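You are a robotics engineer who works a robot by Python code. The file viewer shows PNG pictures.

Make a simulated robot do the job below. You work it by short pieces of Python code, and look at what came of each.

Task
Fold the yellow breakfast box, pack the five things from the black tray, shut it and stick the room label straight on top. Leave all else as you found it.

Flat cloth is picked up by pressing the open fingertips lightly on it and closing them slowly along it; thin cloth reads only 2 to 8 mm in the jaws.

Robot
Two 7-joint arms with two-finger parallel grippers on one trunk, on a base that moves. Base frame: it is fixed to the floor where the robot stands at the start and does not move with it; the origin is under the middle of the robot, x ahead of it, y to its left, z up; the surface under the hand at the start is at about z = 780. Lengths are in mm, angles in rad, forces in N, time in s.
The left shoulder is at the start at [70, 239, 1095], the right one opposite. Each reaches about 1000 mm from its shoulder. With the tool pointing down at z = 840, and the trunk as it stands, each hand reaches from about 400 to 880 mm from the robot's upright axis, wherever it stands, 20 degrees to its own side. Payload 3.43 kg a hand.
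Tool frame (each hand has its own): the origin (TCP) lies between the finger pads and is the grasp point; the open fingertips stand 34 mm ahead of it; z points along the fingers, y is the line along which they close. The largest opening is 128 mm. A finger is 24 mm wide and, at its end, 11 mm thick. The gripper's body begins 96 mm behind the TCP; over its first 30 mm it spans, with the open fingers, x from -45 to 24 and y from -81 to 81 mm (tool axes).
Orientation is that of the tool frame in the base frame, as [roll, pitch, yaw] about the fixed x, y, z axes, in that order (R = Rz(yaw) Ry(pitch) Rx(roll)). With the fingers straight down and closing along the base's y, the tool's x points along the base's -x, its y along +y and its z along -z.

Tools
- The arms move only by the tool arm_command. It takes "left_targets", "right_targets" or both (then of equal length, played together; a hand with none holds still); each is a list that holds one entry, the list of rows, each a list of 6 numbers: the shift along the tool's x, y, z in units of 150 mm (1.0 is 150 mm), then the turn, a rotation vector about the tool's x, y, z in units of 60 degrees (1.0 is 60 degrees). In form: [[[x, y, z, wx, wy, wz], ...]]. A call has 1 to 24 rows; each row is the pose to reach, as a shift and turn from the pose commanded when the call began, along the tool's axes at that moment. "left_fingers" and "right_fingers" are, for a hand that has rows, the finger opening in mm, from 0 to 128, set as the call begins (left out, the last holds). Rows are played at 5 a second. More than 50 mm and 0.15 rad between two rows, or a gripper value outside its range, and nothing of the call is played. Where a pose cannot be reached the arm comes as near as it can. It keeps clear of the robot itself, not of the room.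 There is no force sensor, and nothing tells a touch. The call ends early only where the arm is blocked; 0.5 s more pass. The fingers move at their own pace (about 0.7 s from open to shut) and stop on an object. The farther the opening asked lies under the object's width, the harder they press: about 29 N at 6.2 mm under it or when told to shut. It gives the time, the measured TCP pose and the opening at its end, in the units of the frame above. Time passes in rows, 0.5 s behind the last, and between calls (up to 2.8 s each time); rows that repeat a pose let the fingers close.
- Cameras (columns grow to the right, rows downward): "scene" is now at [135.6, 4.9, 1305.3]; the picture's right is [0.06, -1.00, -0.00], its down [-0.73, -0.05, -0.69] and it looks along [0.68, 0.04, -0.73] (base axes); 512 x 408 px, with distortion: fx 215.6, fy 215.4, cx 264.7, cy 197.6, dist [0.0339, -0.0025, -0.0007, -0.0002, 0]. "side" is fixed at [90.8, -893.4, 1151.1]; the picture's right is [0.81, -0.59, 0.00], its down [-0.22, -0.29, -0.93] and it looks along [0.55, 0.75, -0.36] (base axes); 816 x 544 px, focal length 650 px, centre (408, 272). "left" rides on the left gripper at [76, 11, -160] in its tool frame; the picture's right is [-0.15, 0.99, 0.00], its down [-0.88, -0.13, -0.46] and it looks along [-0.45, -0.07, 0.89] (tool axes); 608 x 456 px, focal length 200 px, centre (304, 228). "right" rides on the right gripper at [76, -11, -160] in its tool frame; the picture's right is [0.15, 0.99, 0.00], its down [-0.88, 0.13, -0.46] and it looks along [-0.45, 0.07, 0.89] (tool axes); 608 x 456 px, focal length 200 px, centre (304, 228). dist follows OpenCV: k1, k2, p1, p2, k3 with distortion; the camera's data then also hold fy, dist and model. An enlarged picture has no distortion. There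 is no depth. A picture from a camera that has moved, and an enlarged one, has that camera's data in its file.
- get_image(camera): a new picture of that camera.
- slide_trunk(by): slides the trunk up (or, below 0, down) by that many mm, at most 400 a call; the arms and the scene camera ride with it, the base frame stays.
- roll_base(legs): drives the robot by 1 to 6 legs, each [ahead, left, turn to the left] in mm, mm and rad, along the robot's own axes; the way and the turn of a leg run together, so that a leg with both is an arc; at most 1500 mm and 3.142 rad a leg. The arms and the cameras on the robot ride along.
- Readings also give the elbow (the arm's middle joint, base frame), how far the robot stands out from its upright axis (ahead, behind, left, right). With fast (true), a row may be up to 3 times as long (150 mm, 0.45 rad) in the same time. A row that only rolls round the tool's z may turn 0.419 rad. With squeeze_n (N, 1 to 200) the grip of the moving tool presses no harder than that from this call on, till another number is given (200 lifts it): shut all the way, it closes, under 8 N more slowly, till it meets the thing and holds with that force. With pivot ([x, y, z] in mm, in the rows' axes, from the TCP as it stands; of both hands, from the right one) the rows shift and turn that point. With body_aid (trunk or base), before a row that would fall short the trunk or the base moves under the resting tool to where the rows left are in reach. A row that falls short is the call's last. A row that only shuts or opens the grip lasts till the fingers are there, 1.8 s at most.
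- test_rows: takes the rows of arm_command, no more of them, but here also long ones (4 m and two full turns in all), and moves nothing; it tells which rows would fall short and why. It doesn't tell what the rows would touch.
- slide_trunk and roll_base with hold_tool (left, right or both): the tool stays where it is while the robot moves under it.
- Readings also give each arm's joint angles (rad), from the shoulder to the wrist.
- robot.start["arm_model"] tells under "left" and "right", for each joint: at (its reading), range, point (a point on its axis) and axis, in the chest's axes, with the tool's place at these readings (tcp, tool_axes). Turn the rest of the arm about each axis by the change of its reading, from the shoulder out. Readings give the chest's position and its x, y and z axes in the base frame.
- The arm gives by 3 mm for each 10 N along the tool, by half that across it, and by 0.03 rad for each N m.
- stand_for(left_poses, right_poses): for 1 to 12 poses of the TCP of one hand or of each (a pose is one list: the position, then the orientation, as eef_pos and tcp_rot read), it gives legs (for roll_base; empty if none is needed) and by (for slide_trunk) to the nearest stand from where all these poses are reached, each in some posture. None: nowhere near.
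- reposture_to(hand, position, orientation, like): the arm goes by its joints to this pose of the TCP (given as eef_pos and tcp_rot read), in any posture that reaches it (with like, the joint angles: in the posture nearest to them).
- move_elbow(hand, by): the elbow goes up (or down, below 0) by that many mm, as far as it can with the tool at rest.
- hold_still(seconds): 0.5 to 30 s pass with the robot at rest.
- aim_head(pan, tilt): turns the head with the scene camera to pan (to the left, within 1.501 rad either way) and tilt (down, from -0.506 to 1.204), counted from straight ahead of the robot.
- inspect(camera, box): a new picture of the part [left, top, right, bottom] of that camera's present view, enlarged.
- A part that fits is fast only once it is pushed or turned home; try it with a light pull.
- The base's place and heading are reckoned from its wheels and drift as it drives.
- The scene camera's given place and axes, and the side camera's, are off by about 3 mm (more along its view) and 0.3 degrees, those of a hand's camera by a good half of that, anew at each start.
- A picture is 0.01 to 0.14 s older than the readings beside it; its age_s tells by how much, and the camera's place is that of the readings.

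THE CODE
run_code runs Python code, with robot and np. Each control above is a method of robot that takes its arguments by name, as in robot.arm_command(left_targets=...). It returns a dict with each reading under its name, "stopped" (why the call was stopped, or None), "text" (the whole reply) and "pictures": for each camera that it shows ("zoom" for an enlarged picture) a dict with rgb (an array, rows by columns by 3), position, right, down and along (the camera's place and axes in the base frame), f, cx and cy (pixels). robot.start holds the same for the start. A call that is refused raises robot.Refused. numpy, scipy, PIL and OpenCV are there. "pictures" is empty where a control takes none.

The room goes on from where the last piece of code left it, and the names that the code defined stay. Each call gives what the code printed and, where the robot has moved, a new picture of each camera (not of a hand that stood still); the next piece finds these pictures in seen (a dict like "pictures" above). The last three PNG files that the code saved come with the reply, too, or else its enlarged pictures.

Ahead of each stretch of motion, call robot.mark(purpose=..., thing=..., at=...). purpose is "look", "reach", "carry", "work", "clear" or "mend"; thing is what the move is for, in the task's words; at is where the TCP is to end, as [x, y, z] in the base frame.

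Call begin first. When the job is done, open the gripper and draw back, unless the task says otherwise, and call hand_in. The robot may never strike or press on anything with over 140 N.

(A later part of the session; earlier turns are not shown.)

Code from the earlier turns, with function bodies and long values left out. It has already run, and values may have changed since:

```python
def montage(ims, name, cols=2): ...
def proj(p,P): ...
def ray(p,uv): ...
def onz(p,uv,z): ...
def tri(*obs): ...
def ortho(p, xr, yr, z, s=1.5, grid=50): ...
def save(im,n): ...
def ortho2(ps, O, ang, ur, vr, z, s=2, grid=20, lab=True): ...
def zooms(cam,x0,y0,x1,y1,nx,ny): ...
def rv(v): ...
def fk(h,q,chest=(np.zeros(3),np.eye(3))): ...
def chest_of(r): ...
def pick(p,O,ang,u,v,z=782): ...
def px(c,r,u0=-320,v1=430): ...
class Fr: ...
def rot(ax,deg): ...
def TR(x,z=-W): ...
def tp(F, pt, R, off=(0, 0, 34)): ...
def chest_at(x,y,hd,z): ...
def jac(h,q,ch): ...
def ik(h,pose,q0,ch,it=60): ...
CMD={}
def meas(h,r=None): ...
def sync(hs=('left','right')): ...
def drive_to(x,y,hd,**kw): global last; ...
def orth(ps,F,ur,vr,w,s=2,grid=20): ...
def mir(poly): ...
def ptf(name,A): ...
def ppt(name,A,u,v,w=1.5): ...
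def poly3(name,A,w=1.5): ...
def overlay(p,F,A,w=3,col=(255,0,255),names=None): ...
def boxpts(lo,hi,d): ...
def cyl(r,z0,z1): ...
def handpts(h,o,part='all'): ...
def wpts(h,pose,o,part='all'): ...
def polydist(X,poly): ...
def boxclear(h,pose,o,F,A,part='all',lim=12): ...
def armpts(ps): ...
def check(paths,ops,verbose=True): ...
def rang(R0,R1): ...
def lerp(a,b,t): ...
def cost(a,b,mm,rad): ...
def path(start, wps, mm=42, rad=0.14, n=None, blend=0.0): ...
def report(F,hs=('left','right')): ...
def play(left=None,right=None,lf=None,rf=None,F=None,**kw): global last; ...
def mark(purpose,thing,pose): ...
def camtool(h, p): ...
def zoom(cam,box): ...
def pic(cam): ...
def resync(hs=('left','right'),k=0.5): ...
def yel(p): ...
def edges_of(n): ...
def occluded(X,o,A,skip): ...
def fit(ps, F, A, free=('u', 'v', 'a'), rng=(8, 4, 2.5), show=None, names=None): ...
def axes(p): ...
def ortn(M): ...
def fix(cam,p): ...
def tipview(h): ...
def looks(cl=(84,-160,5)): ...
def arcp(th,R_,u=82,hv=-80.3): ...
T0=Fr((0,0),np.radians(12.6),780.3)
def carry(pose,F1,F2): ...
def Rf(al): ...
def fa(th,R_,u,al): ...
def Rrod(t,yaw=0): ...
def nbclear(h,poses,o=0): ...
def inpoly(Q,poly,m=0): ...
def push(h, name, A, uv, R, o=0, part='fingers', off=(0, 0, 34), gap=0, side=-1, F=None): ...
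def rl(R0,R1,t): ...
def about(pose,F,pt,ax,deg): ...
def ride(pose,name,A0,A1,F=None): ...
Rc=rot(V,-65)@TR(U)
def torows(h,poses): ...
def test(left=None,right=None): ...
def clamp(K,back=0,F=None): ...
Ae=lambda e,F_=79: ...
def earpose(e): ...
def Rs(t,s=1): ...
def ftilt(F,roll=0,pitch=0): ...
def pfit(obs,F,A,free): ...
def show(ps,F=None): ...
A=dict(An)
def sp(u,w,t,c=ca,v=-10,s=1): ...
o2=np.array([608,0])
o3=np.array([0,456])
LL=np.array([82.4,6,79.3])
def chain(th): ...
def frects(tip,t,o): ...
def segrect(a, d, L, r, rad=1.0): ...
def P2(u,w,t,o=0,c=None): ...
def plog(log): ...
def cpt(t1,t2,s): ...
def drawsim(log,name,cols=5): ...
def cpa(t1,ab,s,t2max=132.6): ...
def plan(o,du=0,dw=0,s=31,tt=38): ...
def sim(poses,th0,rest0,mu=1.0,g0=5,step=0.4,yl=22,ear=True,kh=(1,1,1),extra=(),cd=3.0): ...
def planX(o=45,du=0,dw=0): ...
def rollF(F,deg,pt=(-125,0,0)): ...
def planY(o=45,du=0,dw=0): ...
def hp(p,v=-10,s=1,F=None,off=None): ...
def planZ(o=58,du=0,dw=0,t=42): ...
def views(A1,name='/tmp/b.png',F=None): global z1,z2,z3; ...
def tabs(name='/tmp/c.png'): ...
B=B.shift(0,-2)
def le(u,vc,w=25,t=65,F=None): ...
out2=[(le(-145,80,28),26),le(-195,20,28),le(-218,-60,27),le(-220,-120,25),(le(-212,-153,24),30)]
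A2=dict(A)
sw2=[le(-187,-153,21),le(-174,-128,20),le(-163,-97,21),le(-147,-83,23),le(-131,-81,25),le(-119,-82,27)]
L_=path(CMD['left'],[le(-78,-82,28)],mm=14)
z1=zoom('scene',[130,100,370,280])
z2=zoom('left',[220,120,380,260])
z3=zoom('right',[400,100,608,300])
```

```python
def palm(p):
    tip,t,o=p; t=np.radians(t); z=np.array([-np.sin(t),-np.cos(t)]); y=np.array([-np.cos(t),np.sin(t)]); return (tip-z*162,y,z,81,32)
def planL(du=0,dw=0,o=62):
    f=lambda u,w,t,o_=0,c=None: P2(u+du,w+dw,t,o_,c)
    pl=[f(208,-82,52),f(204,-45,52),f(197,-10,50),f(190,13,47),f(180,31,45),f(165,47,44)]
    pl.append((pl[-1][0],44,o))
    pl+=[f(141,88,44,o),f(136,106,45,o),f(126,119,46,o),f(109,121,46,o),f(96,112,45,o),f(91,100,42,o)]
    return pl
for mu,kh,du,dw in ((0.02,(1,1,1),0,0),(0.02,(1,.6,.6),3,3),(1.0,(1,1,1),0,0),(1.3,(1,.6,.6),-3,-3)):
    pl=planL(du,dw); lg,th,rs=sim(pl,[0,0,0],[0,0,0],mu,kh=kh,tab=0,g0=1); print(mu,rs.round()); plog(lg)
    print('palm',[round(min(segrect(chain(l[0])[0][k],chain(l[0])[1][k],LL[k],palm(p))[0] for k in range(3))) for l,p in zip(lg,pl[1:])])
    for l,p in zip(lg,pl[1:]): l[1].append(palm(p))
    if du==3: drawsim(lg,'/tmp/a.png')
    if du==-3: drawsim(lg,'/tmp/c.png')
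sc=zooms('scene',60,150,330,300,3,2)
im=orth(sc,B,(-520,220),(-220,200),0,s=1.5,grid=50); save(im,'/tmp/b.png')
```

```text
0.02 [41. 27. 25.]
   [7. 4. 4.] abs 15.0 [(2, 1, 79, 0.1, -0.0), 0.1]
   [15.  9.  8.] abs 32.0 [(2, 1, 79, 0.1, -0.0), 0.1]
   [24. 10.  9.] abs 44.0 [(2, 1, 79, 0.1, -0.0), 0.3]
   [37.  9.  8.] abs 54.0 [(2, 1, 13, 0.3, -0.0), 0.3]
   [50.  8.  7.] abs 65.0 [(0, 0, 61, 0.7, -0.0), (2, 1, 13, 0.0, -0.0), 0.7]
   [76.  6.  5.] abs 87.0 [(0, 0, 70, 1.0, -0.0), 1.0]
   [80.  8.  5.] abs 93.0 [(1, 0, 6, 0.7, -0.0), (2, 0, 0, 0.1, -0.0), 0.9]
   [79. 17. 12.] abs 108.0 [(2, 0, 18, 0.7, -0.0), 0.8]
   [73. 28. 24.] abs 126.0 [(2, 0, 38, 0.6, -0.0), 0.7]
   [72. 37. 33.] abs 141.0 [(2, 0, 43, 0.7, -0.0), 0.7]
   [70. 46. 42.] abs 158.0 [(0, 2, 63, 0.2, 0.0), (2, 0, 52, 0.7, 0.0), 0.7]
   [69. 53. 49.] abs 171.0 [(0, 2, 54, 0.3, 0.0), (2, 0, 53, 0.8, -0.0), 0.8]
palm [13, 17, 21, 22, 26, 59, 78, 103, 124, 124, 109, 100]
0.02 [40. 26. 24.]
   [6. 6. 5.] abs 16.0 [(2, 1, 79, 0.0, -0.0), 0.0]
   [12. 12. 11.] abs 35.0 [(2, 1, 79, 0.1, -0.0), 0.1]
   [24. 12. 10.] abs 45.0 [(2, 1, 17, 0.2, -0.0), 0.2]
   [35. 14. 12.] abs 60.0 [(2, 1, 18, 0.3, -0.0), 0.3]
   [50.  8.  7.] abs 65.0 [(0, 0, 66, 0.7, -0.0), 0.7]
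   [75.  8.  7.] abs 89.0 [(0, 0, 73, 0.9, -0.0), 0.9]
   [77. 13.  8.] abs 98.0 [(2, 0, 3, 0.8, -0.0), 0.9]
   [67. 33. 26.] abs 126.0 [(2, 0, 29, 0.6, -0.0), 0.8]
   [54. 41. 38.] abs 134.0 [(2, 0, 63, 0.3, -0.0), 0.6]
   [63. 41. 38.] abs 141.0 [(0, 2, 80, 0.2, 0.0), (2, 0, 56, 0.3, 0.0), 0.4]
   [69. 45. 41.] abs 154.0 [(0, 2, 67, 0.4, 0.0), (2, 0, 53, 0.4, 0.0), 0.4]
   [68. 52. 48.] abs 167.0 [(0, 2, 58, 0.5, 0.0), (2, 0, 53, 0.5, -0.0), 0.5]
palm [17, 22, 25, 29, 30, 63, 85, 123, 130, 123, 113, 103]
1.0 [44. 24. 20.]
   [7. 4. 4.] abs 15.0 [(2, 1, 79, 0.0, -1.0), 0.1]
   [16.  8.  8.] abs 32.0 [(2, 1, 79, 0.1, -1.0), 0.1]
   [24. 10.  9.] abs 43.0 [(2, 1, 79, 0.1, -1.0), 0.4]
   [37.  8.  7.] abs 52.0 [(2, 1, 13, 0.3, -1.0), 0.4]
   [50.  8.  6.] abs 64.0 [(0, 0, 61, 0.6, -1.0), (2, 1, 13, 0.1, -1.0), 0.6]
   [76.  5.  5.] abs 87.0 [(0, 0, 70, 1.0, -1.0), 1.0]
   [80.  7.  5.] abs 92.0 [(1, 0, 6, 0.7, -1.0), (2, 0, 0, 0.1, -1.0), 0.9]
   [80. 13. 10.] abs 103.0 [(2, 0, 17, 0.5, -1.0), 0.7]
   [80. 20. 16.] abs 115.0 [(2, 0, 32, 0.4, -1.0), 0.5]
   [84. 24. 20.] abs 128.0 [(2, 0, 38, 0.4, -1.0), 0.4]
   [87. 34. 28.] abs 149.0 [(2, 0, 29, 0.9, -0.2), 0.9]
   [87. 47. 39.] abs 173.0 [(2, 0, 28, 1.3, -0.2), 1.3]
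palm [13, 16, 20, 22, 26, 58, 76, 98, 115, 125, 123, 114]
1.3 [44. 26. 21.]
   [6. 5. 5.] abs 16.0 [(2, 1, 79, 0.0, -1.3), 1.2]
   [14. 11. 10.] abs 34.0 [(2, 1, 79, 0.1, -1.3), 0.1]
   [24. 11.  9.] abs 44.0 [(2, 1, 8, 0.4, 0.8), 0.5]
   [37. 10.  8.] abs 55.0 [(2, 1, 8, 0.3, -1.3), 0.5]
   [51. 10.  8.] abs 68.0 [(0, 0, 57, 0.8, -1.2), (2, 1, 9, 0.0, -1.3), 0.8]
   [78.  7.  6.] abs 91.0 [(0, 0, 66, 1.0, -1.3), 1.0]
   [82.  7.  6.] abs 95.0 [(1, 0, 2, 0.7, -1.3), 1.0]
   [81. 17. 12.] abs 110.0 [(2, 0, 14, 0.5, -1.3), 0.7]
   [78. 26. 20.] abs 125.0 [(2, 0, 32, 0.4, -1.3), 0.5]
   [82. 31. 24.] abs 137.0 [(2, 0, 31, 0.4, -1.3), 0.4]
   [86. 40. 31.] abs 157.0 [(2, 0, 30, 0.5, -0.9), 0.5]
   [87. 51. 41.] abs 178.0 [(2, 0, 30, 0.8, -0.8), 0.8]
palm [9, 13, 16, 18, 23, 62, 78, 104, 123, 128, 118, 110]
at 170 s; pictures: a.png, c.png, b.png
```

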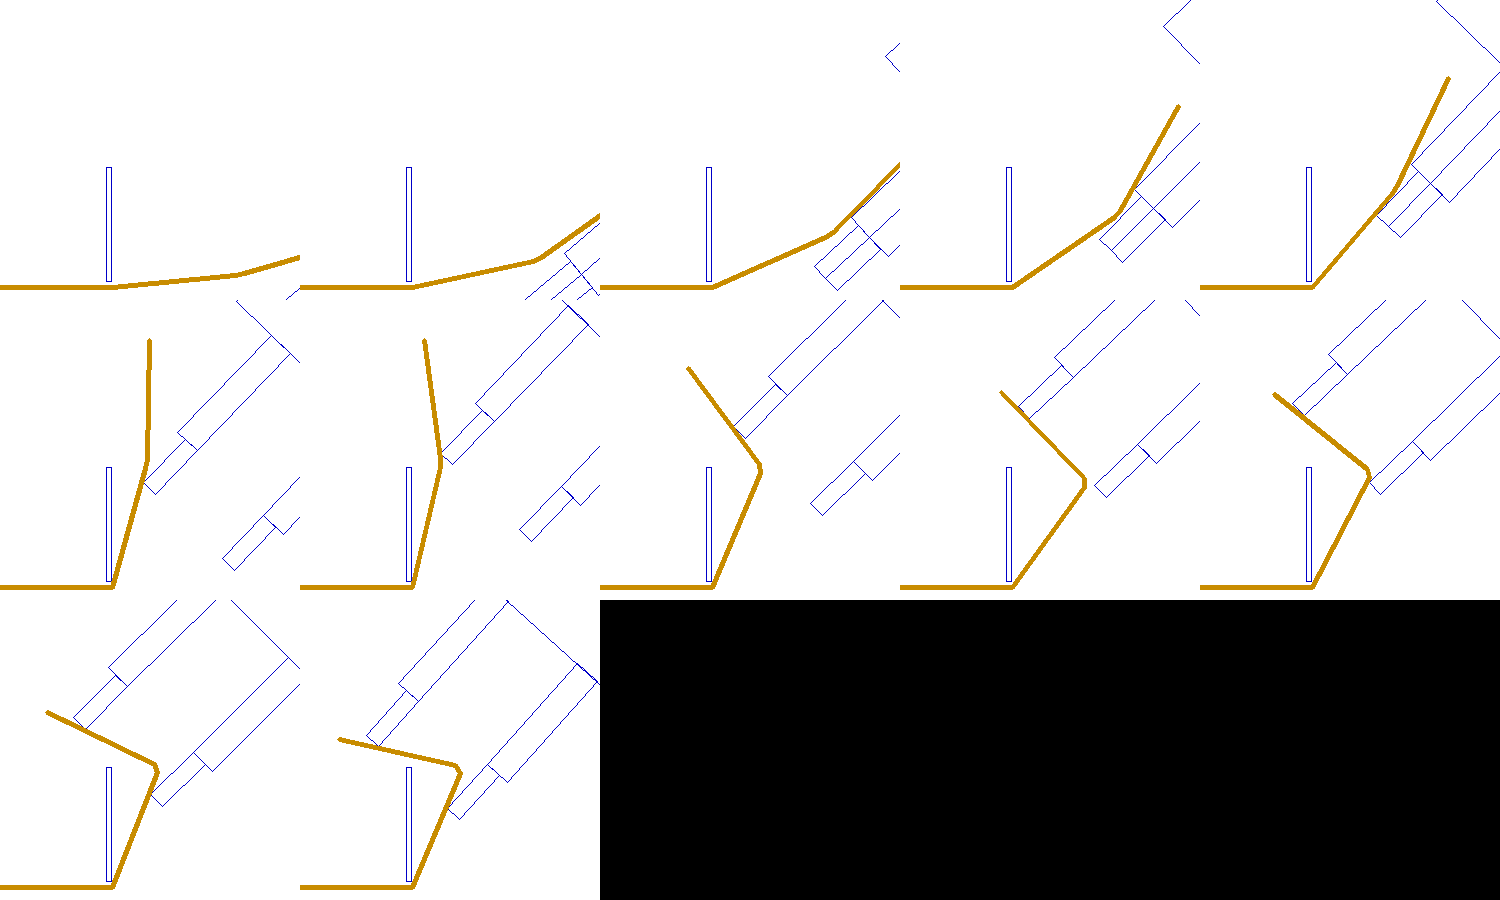

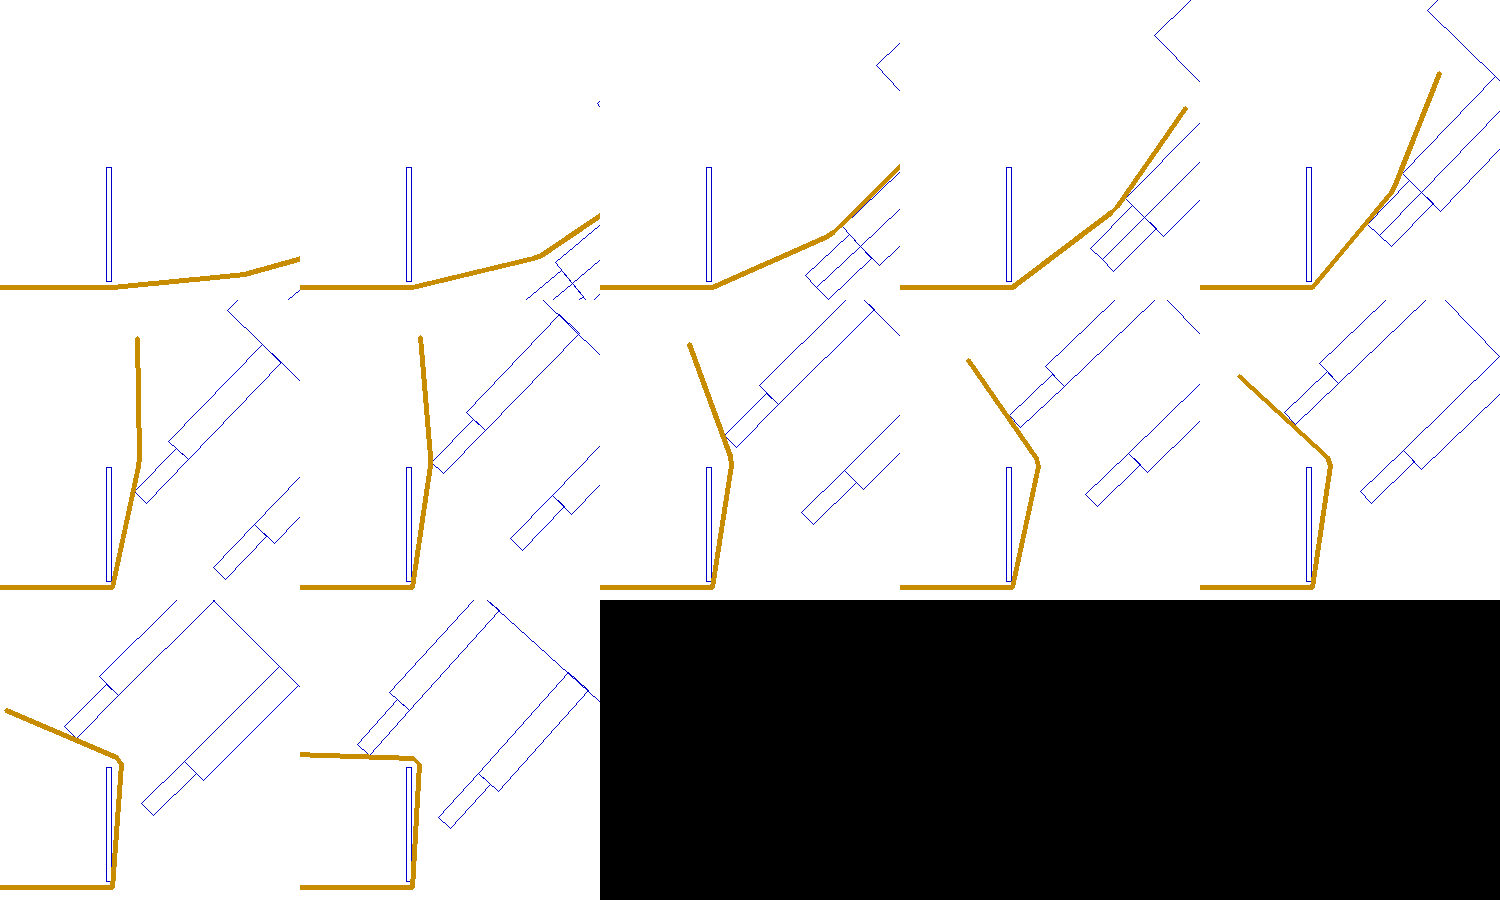

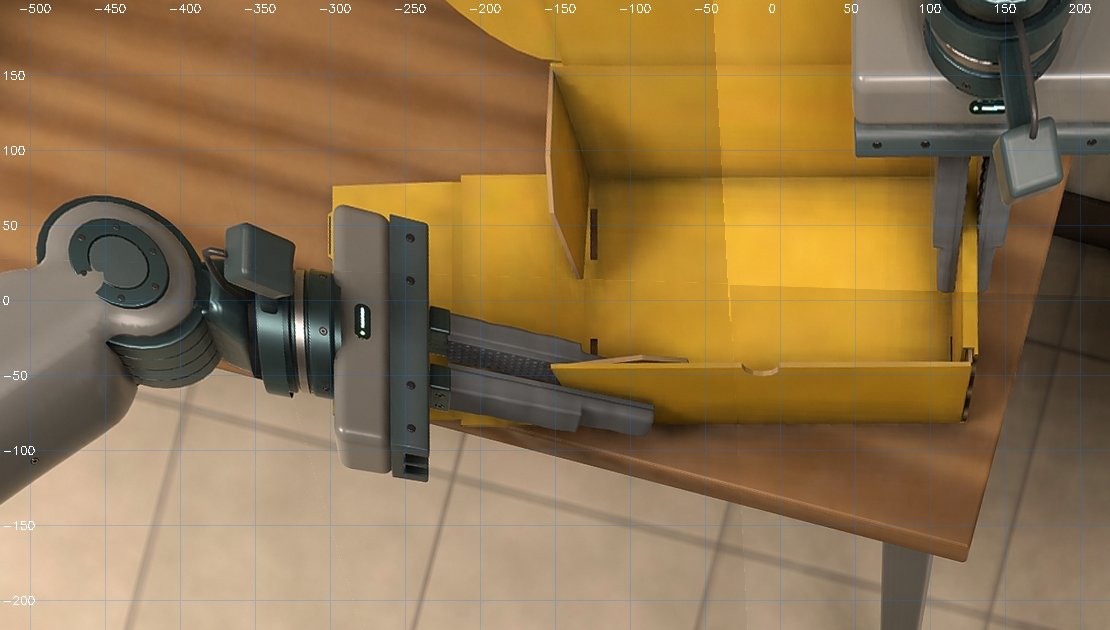

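```python
def tabclear(h,pose,o):
    X=T0.inv(wpts(h,pose,o)); d=np.c_[np.maximum(0,np.maximum(322-X[:,1],X[:,1]-1081)),np.maximum(0,X[:,0]-992),np.maximum(0,np.maximum(X[:,2]+T0.O[2]-780,-80-X[:,2]))]
    return round(float(np.linalg.norm(d,axis=1).min()),1)
Bq=B.shift(0,-58); o=66; offL=np.zeros(3); A.update(eFL=88)
hl=lambda p,v=-62,F=None: hp(p,v,-1,F or B,offL)
s0=hl(P2(216,-90,52,o),F=Bq)
mid=tp(B,(-205,-140,30),rl(Rc,Rs(56,-1),0.35)); mid2=tp(B,(-232,-140,-40),rl(Rc,Rs(54,-1),0.8))
L_=path(CMD['left'],[(le(-145,-84,30),24),mid,mid2,s0],mm=42,rad=0.145,blend=0.5)
n=len(L_); print(n)
for p in L_: print(B.inv(p[0]+p[1][:,2]*34).round(),tabclear('left',p,o),boxclear('left',p,o,B,A,lim=20))
print(boxclear('left',s0,o,Bq,A,lim=25))
g=CMD['right']; g2=carry(g,B,Bq)
R_=[g]*n+path(g,[g2],n=3)
up=[hl(P2(*q,o),F=Bq) for q in [(209,-50,52),(198,-10,50),(190,13,48),(180,31,46),(163,48,45),(146,66,45)]]
print([tabclear('left',p,o) for p in up])
check({'left':L_+up,'right':[g2]},{'left':o}); test(L_+up,None)
```

```text
14
[-102.  -83.   29.] 17.8 {'floor': 14.8, 'eFL': -1.4, 'table': 17.8}
[-125.  -83.   29.] 18.5 {'floor': 16.3, 'eFL': -1.1, 'oL': 15.5, 'table': 18.5}
[-146.  -88.   30.] 20.1 {'eFL': 14.6, 'oL': 17.1, 'table': 17.7}
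[-163. -101.   30.] 24.0 {'table': 13.2}
[-178. -115.   30.] 28.3 {'table': 8.4}
[-194. -130.   30.] 34.6 {'table': 4.0}
[-206. -139.   25.] 39.6 {'table': -4.6}
[-212. -140.   12.] 34.6 {'table': -20.6}
[-217. -140.   -2.] 29.8 {'table': -36.9}
[-223. -140.  -16.] 28.6 {'table': -52.5}
[-228. -140.  -30.] 31.9 {'table': -67.3}
[-233. -137.  -52.] 34.6 {'table': -89.0}
[-238. -129.  -87.] 30.8 {'table': -123.7}
[-243. -120. -125.] 21.6 {'iL': 11.8, 'table': -159.3}
{'iL': 11.8, 'table': -159.3}
[27.5, 26.2, 26.5, 33.0, 31.0, 28.8]
check 20 rows {'hh': 182.6, 'arm': 289.5, 'sign': 166.2, 'ik': 0.0} {'left': array([ 0.21,  1.19, -0.64,  2.07,  1.73, -0.95,  0.46]), 'right': array([ 1.71,  0.25, -2.25,  1.99, -1.71,  0.93, -1.44])}
every row is in reach
at 170 s; pictures: scene, side
```

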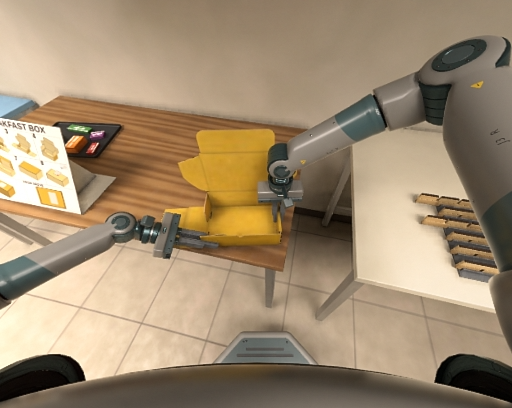

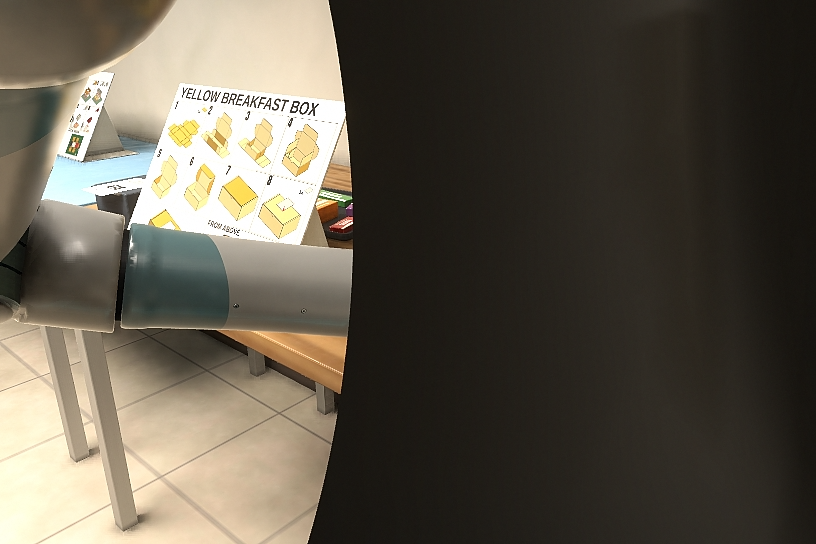

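```python
mark('reach','left side wall of the box',s0)
play(L_+[L_[-1]]*3,R_,lf=o,F=Bq,squeeze_n=200)
B=Bq
z1=zoom('scene',[110,110,350,310]); z2=pic('left'); z3=pic('right')
B1,A1=fit([z1,z2,z3],B,A,['u','v','a','K','F','eKL','eFL','oL'],rng=(8,4,2.5),show='/tmp/a.png',names=['F','K','lid','tuck','wL','wR','oL','iL','eFL','eKL'])
zc=zoom('right',[450,100,608,330]); save(zc['rgb'],'/tmp/b.png')
```

```text
t 174.0 ["left joints allow a turn about the tool's z of: [2.793, -3.665]", "right joints allow a turn about the tool's z of: [4.538, -1.571]"]
left tip [-243.2  -61.  -127. ] meas-cmd [-0.2  1.  -2.4] rot [-0.2 -0.2  0.2] open 65.9 q [0.066, 0.983, -0.614, 1.503, 1.993, -1.028, -0.216] elbow [-528. -345.  214.]
right tip [123.6  -1.5  28.2] meas-cmd [-0.3  0.4  0.2] rot [ 0.1 -0.7 -0.4] open 9.2 q [1.674, 0.278, -2.19, 1.993, -1.74, 1.004, -1.433] elbow [403.  -2. 490.]
fit {'u': np.float64(0.22), 'v': np.float64(1.77), 'a': np.float64(0.12), 'K': np.float64(0.28), 'F': np.float64(-0.15), 'eKL': np.float64(3.19), 'eFL': np.float64(-19.03), 'oL': np.float64(0.62)} n 142 med 1.06 {'K': np.float64(86.3), 'F': np.float64(83.9), 'eKL': np.float64(90.2), 'eFL': np.float64(69.0), 'oL': np.float64(0.6)}
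at 174 s; pictures: scene, right, left, side, a.png, b.png
```

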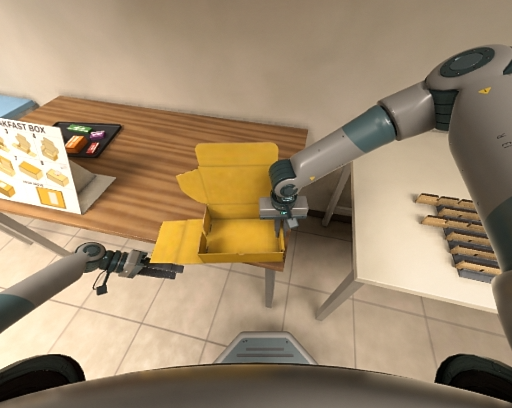

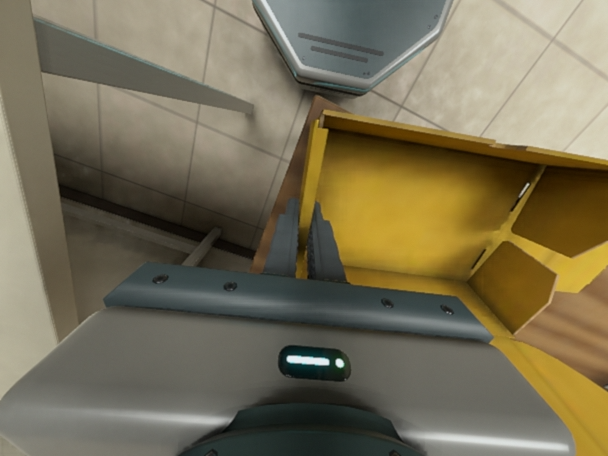

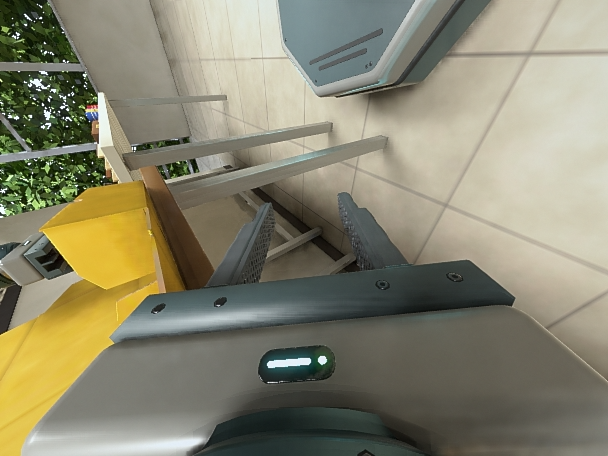

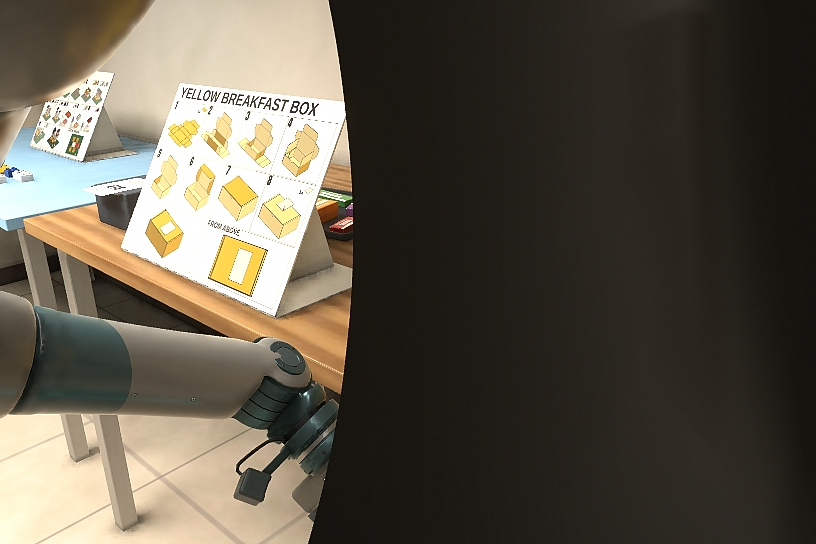

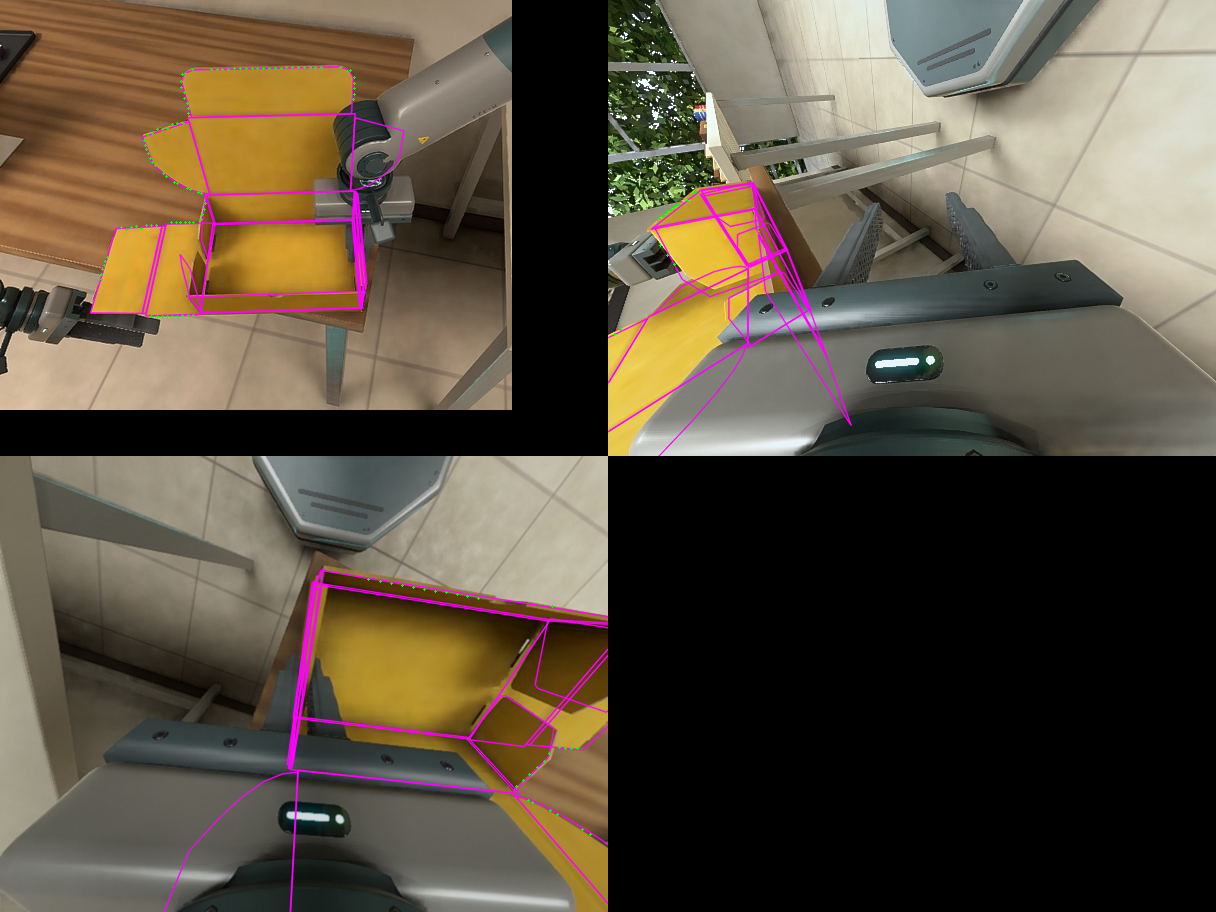

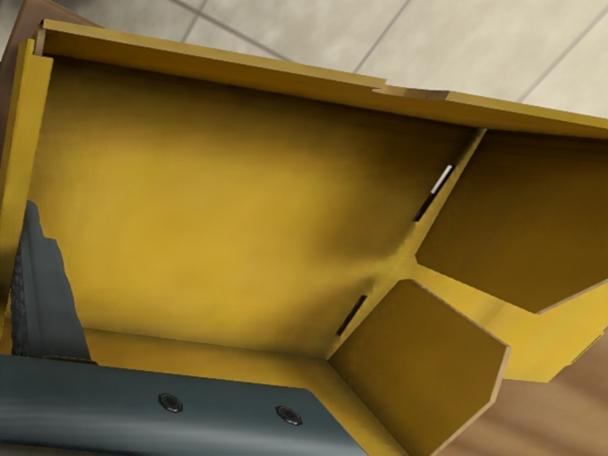

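```python
B=B.shift(0.3,1.2); offL=np.array([0,0.5,-1.2])
pl=[P2(*q,o) for q in [(209,-50,52),(198,-10,50),(190,13,48),(180,31,47),(164,49,46),(148,68,46)]]
L_=path(CMD['left'],[hl(p) for p in pl],mm=24,blend=0.3); print(len(L_))
mark('work','left side wall of the box',L_[-1])
play(L_,None,F=B); report(B,['right'])
def viewsL(A1,name='/tmp/b.png',F=None):
    global z1,z2,z3
    z1=zoom('scene',[110,110,350,290]); z2=zoom('left',[140,90,420,300]); z3=zoom('right',[420,130,608,330])
    montage([z['rgb'] for z in (z1,z2,z3)]+[overlay(z2,F or B,A1,w=0)],name)
A1=dict(A); A1.update(oL=72,sL=6,iL=6); viewsL(A1)
```

```text
8
t 176.1 ["left joints allow a turn about the tool's z of: [3.491, -2.618]"]
left tip [-178.5  -62.6   34.7] meas-cmd [ 0.2 -0.1 -2.8] rot [-0.   0.3  0. ] open 65.2 q [0.192, 1.19, -0.625, 2.07, 1.751, -0.948, 0.442] elbow [-567. -328.  292.]
right tip [123.   -3.3  28.5] meas-cmd [-0.1  0.1  0.5] rot [-0.3  0.1 -0.2] open 9.2 q [1.672, 0.288, -2.187, 1.993, -1.735, 0.993, -1.449] elbow [409.  -5. 490.]
at 176 s; pictures: scene, left, side, b.png
```

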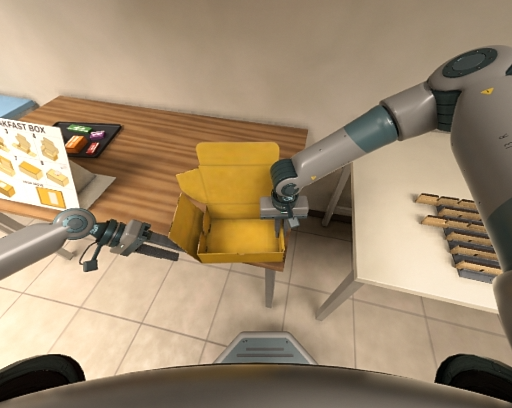

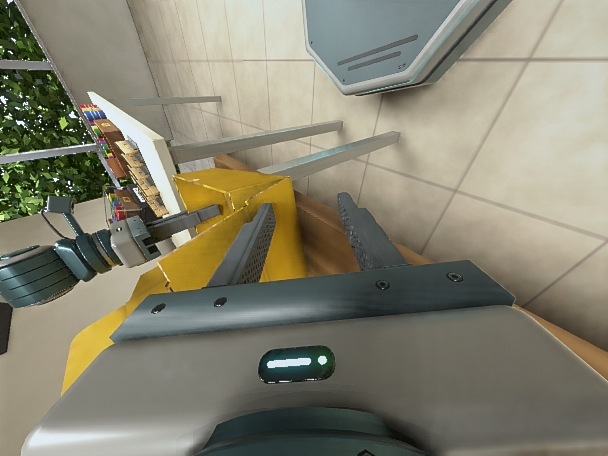

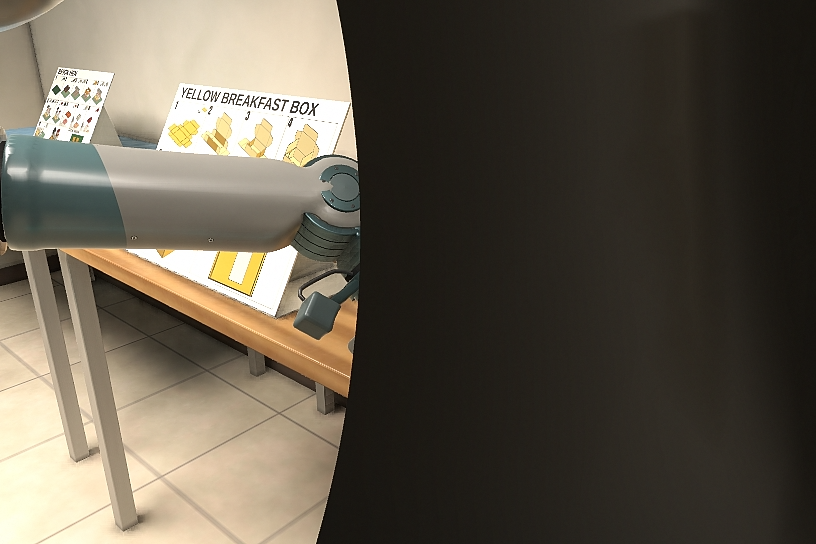

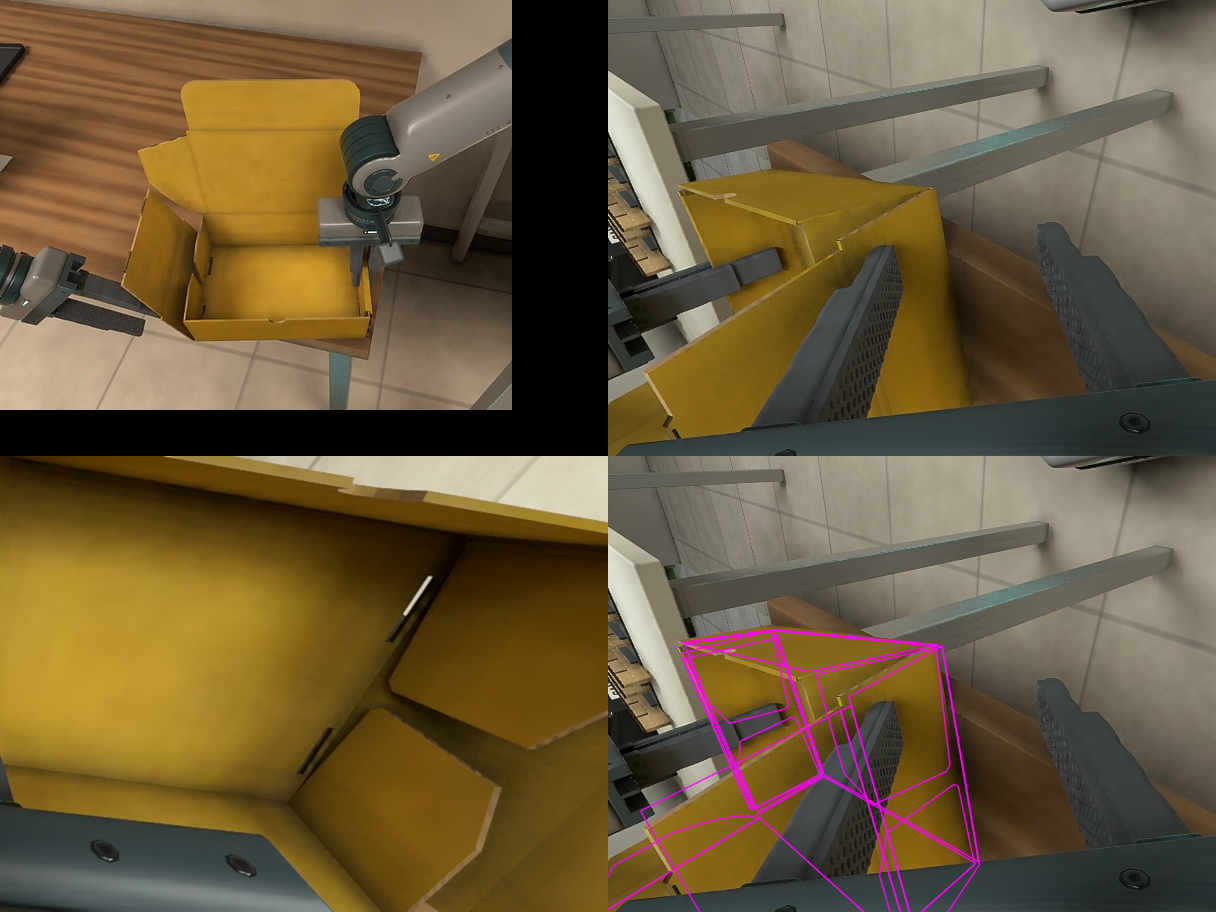

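```python
offL=np.array([0,0,-3.5])
pl=[(P2(143,88,47,o),-60),(P2(137,105,49,o),-45),(P2(126,116,50,o),-30),(P2(111,117,50,o),-20),(P2(100,111,49,o),-16),(P2(95,103,47,o),-15)]
for mu,kh,du,dw in ((0.02,(1,.6,.6),3,3),(0.5,(1,1,1),0,0),(1.3,(1,1,1),-3,-3)):
    lg,th,rs=sim([P2(152,68,46,o)]+[(p[0]+[du,dw],p[1],p[2]) for p,v in pl],[69,4,4],[36,4,4],mu,kh=kh,g0=1); plog(lg[-4:])
L_=path(CMD['left'],[hl(p,v) for p,v in pl],mm=15,blend=0.25); print(len(L_),[tabclear('left',p,o) for p in L_])
check({'left':L_},{'left':o})
if test(L_):
    mark('work','left inner wall of the box',L_[-1])
    play(L_,None,F=B); report(B,['right'])
A1=dict(A); A1.update(oL=82,sL=46,iL=40); viewsL(A1)
```

```text
[55. 43. 39.] abs 137.0 [(2, 0, 51, 0.4, -0.0), 0.6]
   [58. 45. 42.] abs 145.0 [(0, 2, 71, 0.2, 0.0), (2, 0, 59, 0.3, 0.0), 0.4]
   [64. 47. 44.] abs 155.0 [(0, 2, 62, 0.3, 0.0), (2, 0, 56, 0.4, 0.0), 0.4]
   [64. 52. 48.] abs 163.0 [(0, 2, 55, 0.4, 0.0), (2, 0, 57, 0.4, -0.0), 0.4]
   [79. 22. 17.] abs 118.0 [(2, 0, 30, 0.5, -0.5), 0.6]
   [83. 26. 21.] abs 131.0 [(2, 0, 26, 0.7, -0.4), 0.7]
   [87. 34. 28.] abs 148.0 [(2, 0, 25, 1.0, -0.1), 1.0]
   [87. 43. 36.] abs 166.0 [(2, 0, 24, 1.3, -0.1), 1.3]
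   [84. 17. 13.] abs 114.0 [(2, 0, 25, 0.5, -1.3), 0.5]
   [89. 21. 16.] abs 126.0 [(0, 4, 5, 1.4, 0.0), (2, 0, 28, 0.5, -1.3), 1.4]
   [90. 36. 25.] abs 151.0 [(0, 4, 80, 1.4, 0.0), (2, 0, 21, 1.1, -1.3), 2.1]
   [90. 48. 34.] abs 172.0 [(0, 4, 5, 2.1, -0.0), (2, 0, 22, 1.4, -1.2), 2.1]
7 [32.5, 37.2, 42.6, 49.2, 52.6, 50.9, 42.1]
check 7 rows {'hh': 146.5, 'arm': 240.2, 'sign': 268.7, 'ik': 0.0} {'left': array([ 0.4 ,  1.04, -0.67,  2.05,  1.68, -1.07,  0.63]), 'right': array([ 1.67,  0.29, -2.19,  1.99, -1.74,  0.99, -1.46])}
every row is in reach
t 178.2 ["left joints allow a turn about the tool's z of: [3.491, -2.443]"]
left tip [-125.6  -15.1   73.9] meas-cmd [-0.8  0.1 -0.7] rot [-0.2 -0.6 -0.3] open 65.8 q [0.387, 1.047, -0.66, 2.049, 1.7, -1.068, 0.604] elbow [-539. -277.  258.]
right tip [127.   -1.5  28. ] meas-cmd [3.4 1.6 0. ] rot [ 0.3 -0.6 -1.4] open 8.9 q [1.672, 0.283, -2.192, 1.993, -1.745, 1.004, -1.417] elbow [404.  -6. 489.]
at 178 s; pictures: scene, left, side, b.png
```

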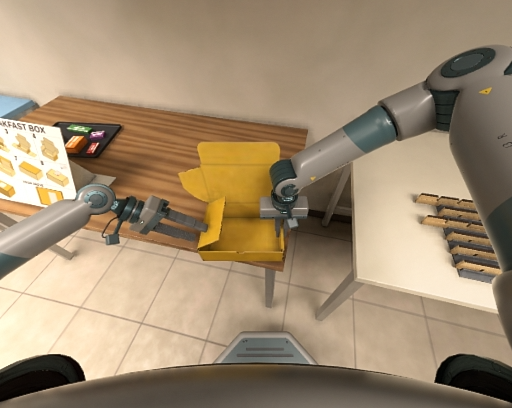

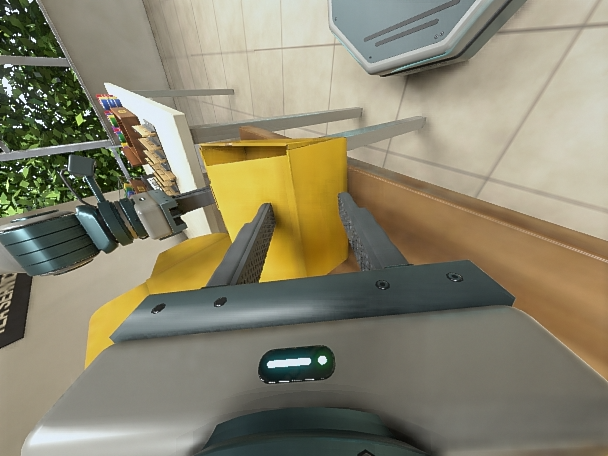

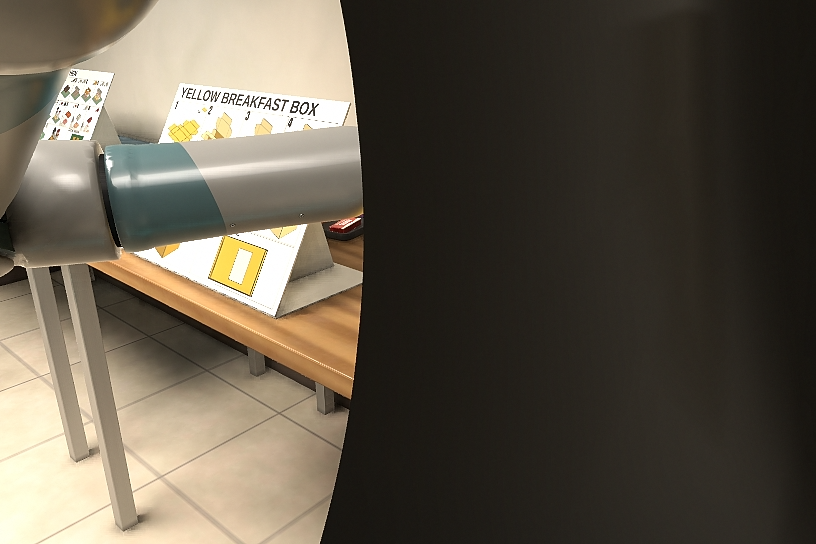

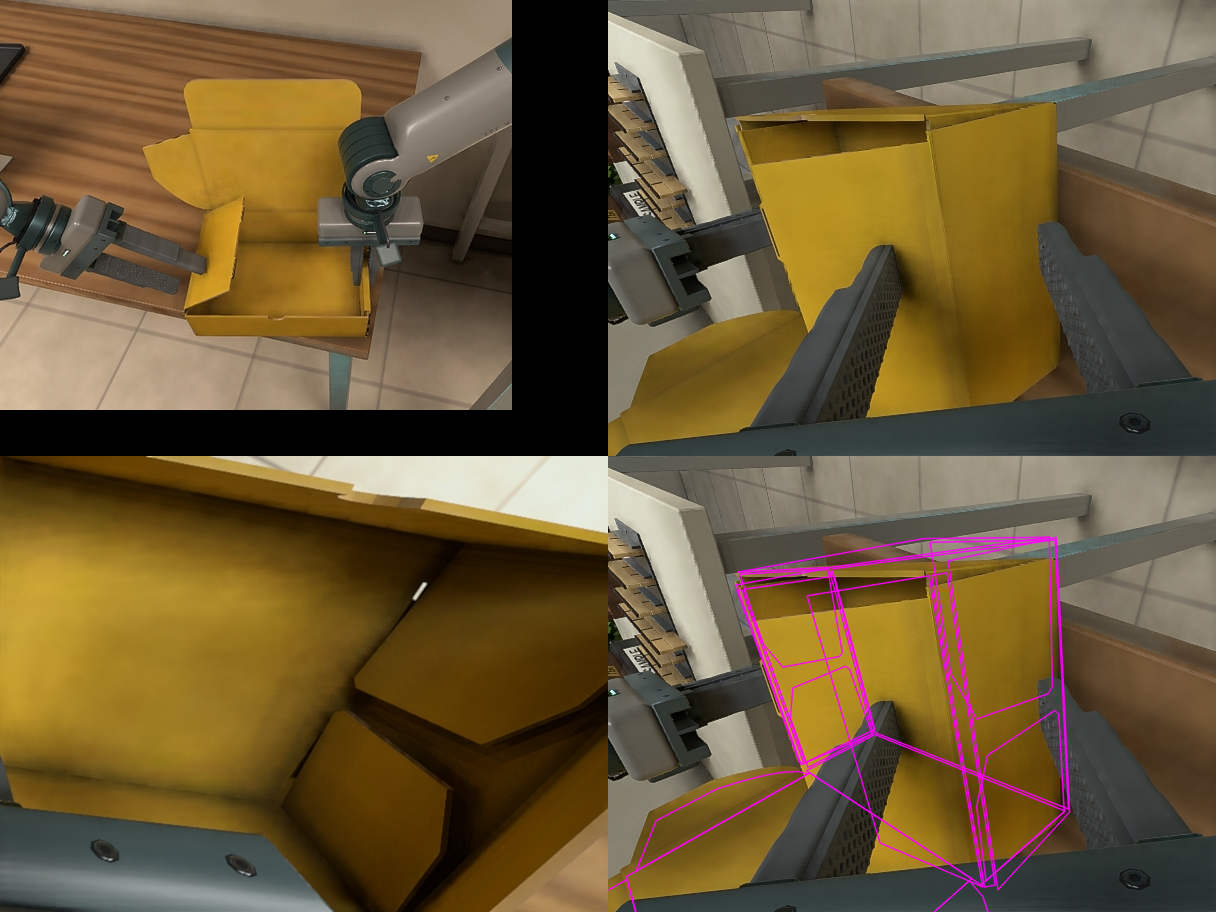

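```python
obs=[(z2,'F',(-123,-162,1.5),np.array((925,119))-o2),(z2,'F',(123,-162,1.5),np.array((738,118))-o2),(z2,'oL',(-125.3,-83,0),np.array((1056,103))-o2),(z2,'oL',(-207.7,-83,0),np.array((931,129))-o2),(z2,'iL',(-293,-76,0),np.array((752,165))-o2),(z2,'oL',(-125.3,83,0),np.array((1059,366))-o2),
(z3,'floor',(-119.4,-60.5,3),np.array((426,583))-o3),(z3,'floor',(-119.4,60.5,3),np.array((293,777))-o3),
(z1,'iL',(-293,76,0),np.array((244,196))),(z1,'iL',(-293,-76,0),np.array((230,291))),(z1,'F',(123,-162,1.5),np.array((368,316))),(z1,'F',(123,-82,0),np.array((365,335))),(z1,'F',(-123,-82,0),np.array((192,335)))]
A1.update(oL=90,sL=35,iL=30)
B1,A1=pfit(obs,B,A1,['u','v','a','z','r','F','oL','iL'])
B1,A1=pfit(obs,B,A1,['u','v','a','F','oL','iL'])
P,R=meas('left'); c=B1.inv(P+R@np.array([0,-44,34])); ci=B1.inv(P+R@np.array([0,-33,34])); print(c,ci); Pc,d=chain(np.radians([A1['oL'],A1['sL'],A1['iL']])); print(Pc.round(1),(ci[[0,2]]*[-1,1]-Pc[2])@d[2],np.cross(d[2],ci[[0,2]]*[-1,1]-Pc[2]))
save(overlay(z2,B1,A1,w=0),'/tmp/a.png')
```

```text
pfit {'u': 3.1, 'v': 3.7, 'a': -2.6, 'z': 0.1, 'r': -0.5, 'F': 85.8, 'oL': 91.3, 'iL': 19.2} res 11.9
pfit {'u': 3.2, 'v': 3.7, 'a': -2.6, 'F': 85.8, 'oL': 90.1, 'iL': 20.9} res 11.9
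[-98.19 -23.38 106.36] [-105.6   -23.71   98.23]
[[125.3   1.5]
 [125.2  83.9]
 [121.7  88.8]
 [ 56.  133.2]] 18.624149516043996 1.2091643003226986
at 178 s; pictures: a.png
```

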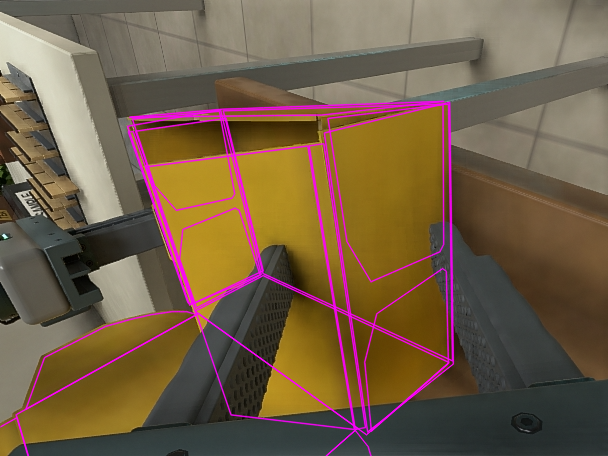

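```python
B=B.shift(2,2.5,-1.8); offL=np.array([-0.5,0,-1.5])
L_=path(CMD['left'],[hl(P2(112.5,91,40,40,'ci'),-20)],n=2); show(L_); print(B.inv(CMD['left'][0]))
mark('work','left inner wall of the box',L_[-1])
play(L_,None,lf=40,F=B); report(B,['right'])
A1=dict(A); A1.update(oL=84,sL=50,iL=42); viewsL(A1)
```

```text
[-150.2  -21.1  101.6] [ 0.69  0.01 -0.73] [-0.73 -0.01 -0.69]
[-149.2  -20.   105.7] [ 0.64  0.   -0.77] [-0.77  0.   -0.64]
[-151.25  -22.26   97.51]
t 179.0 ["left joints allow a turn about the tool's z of: [3.665, -2.269]"]
left tip [-125.5  -20.1   79.7] meas-cmd [ 1.6 -0.  -0.2] rot [-0.2 -0.7 -0.1] open 40.0 q [0.494, 1.023, -0.712, 2.091, 1.592, -1.18, 0.735] elbow [-526. -274.  265.]
right tip [124.6  -0.4  28. ] meas-cmd [3.  1.3 0. ] rot [ 0.3 -0.6 -1.2] open 8.9 q [1.672, 0.281, -2.19, 1.995, -1.745, 1.004, -1.419] elbow [401.   7. 488.]
at 179 s; pictures: scene, left, side, b.png
```

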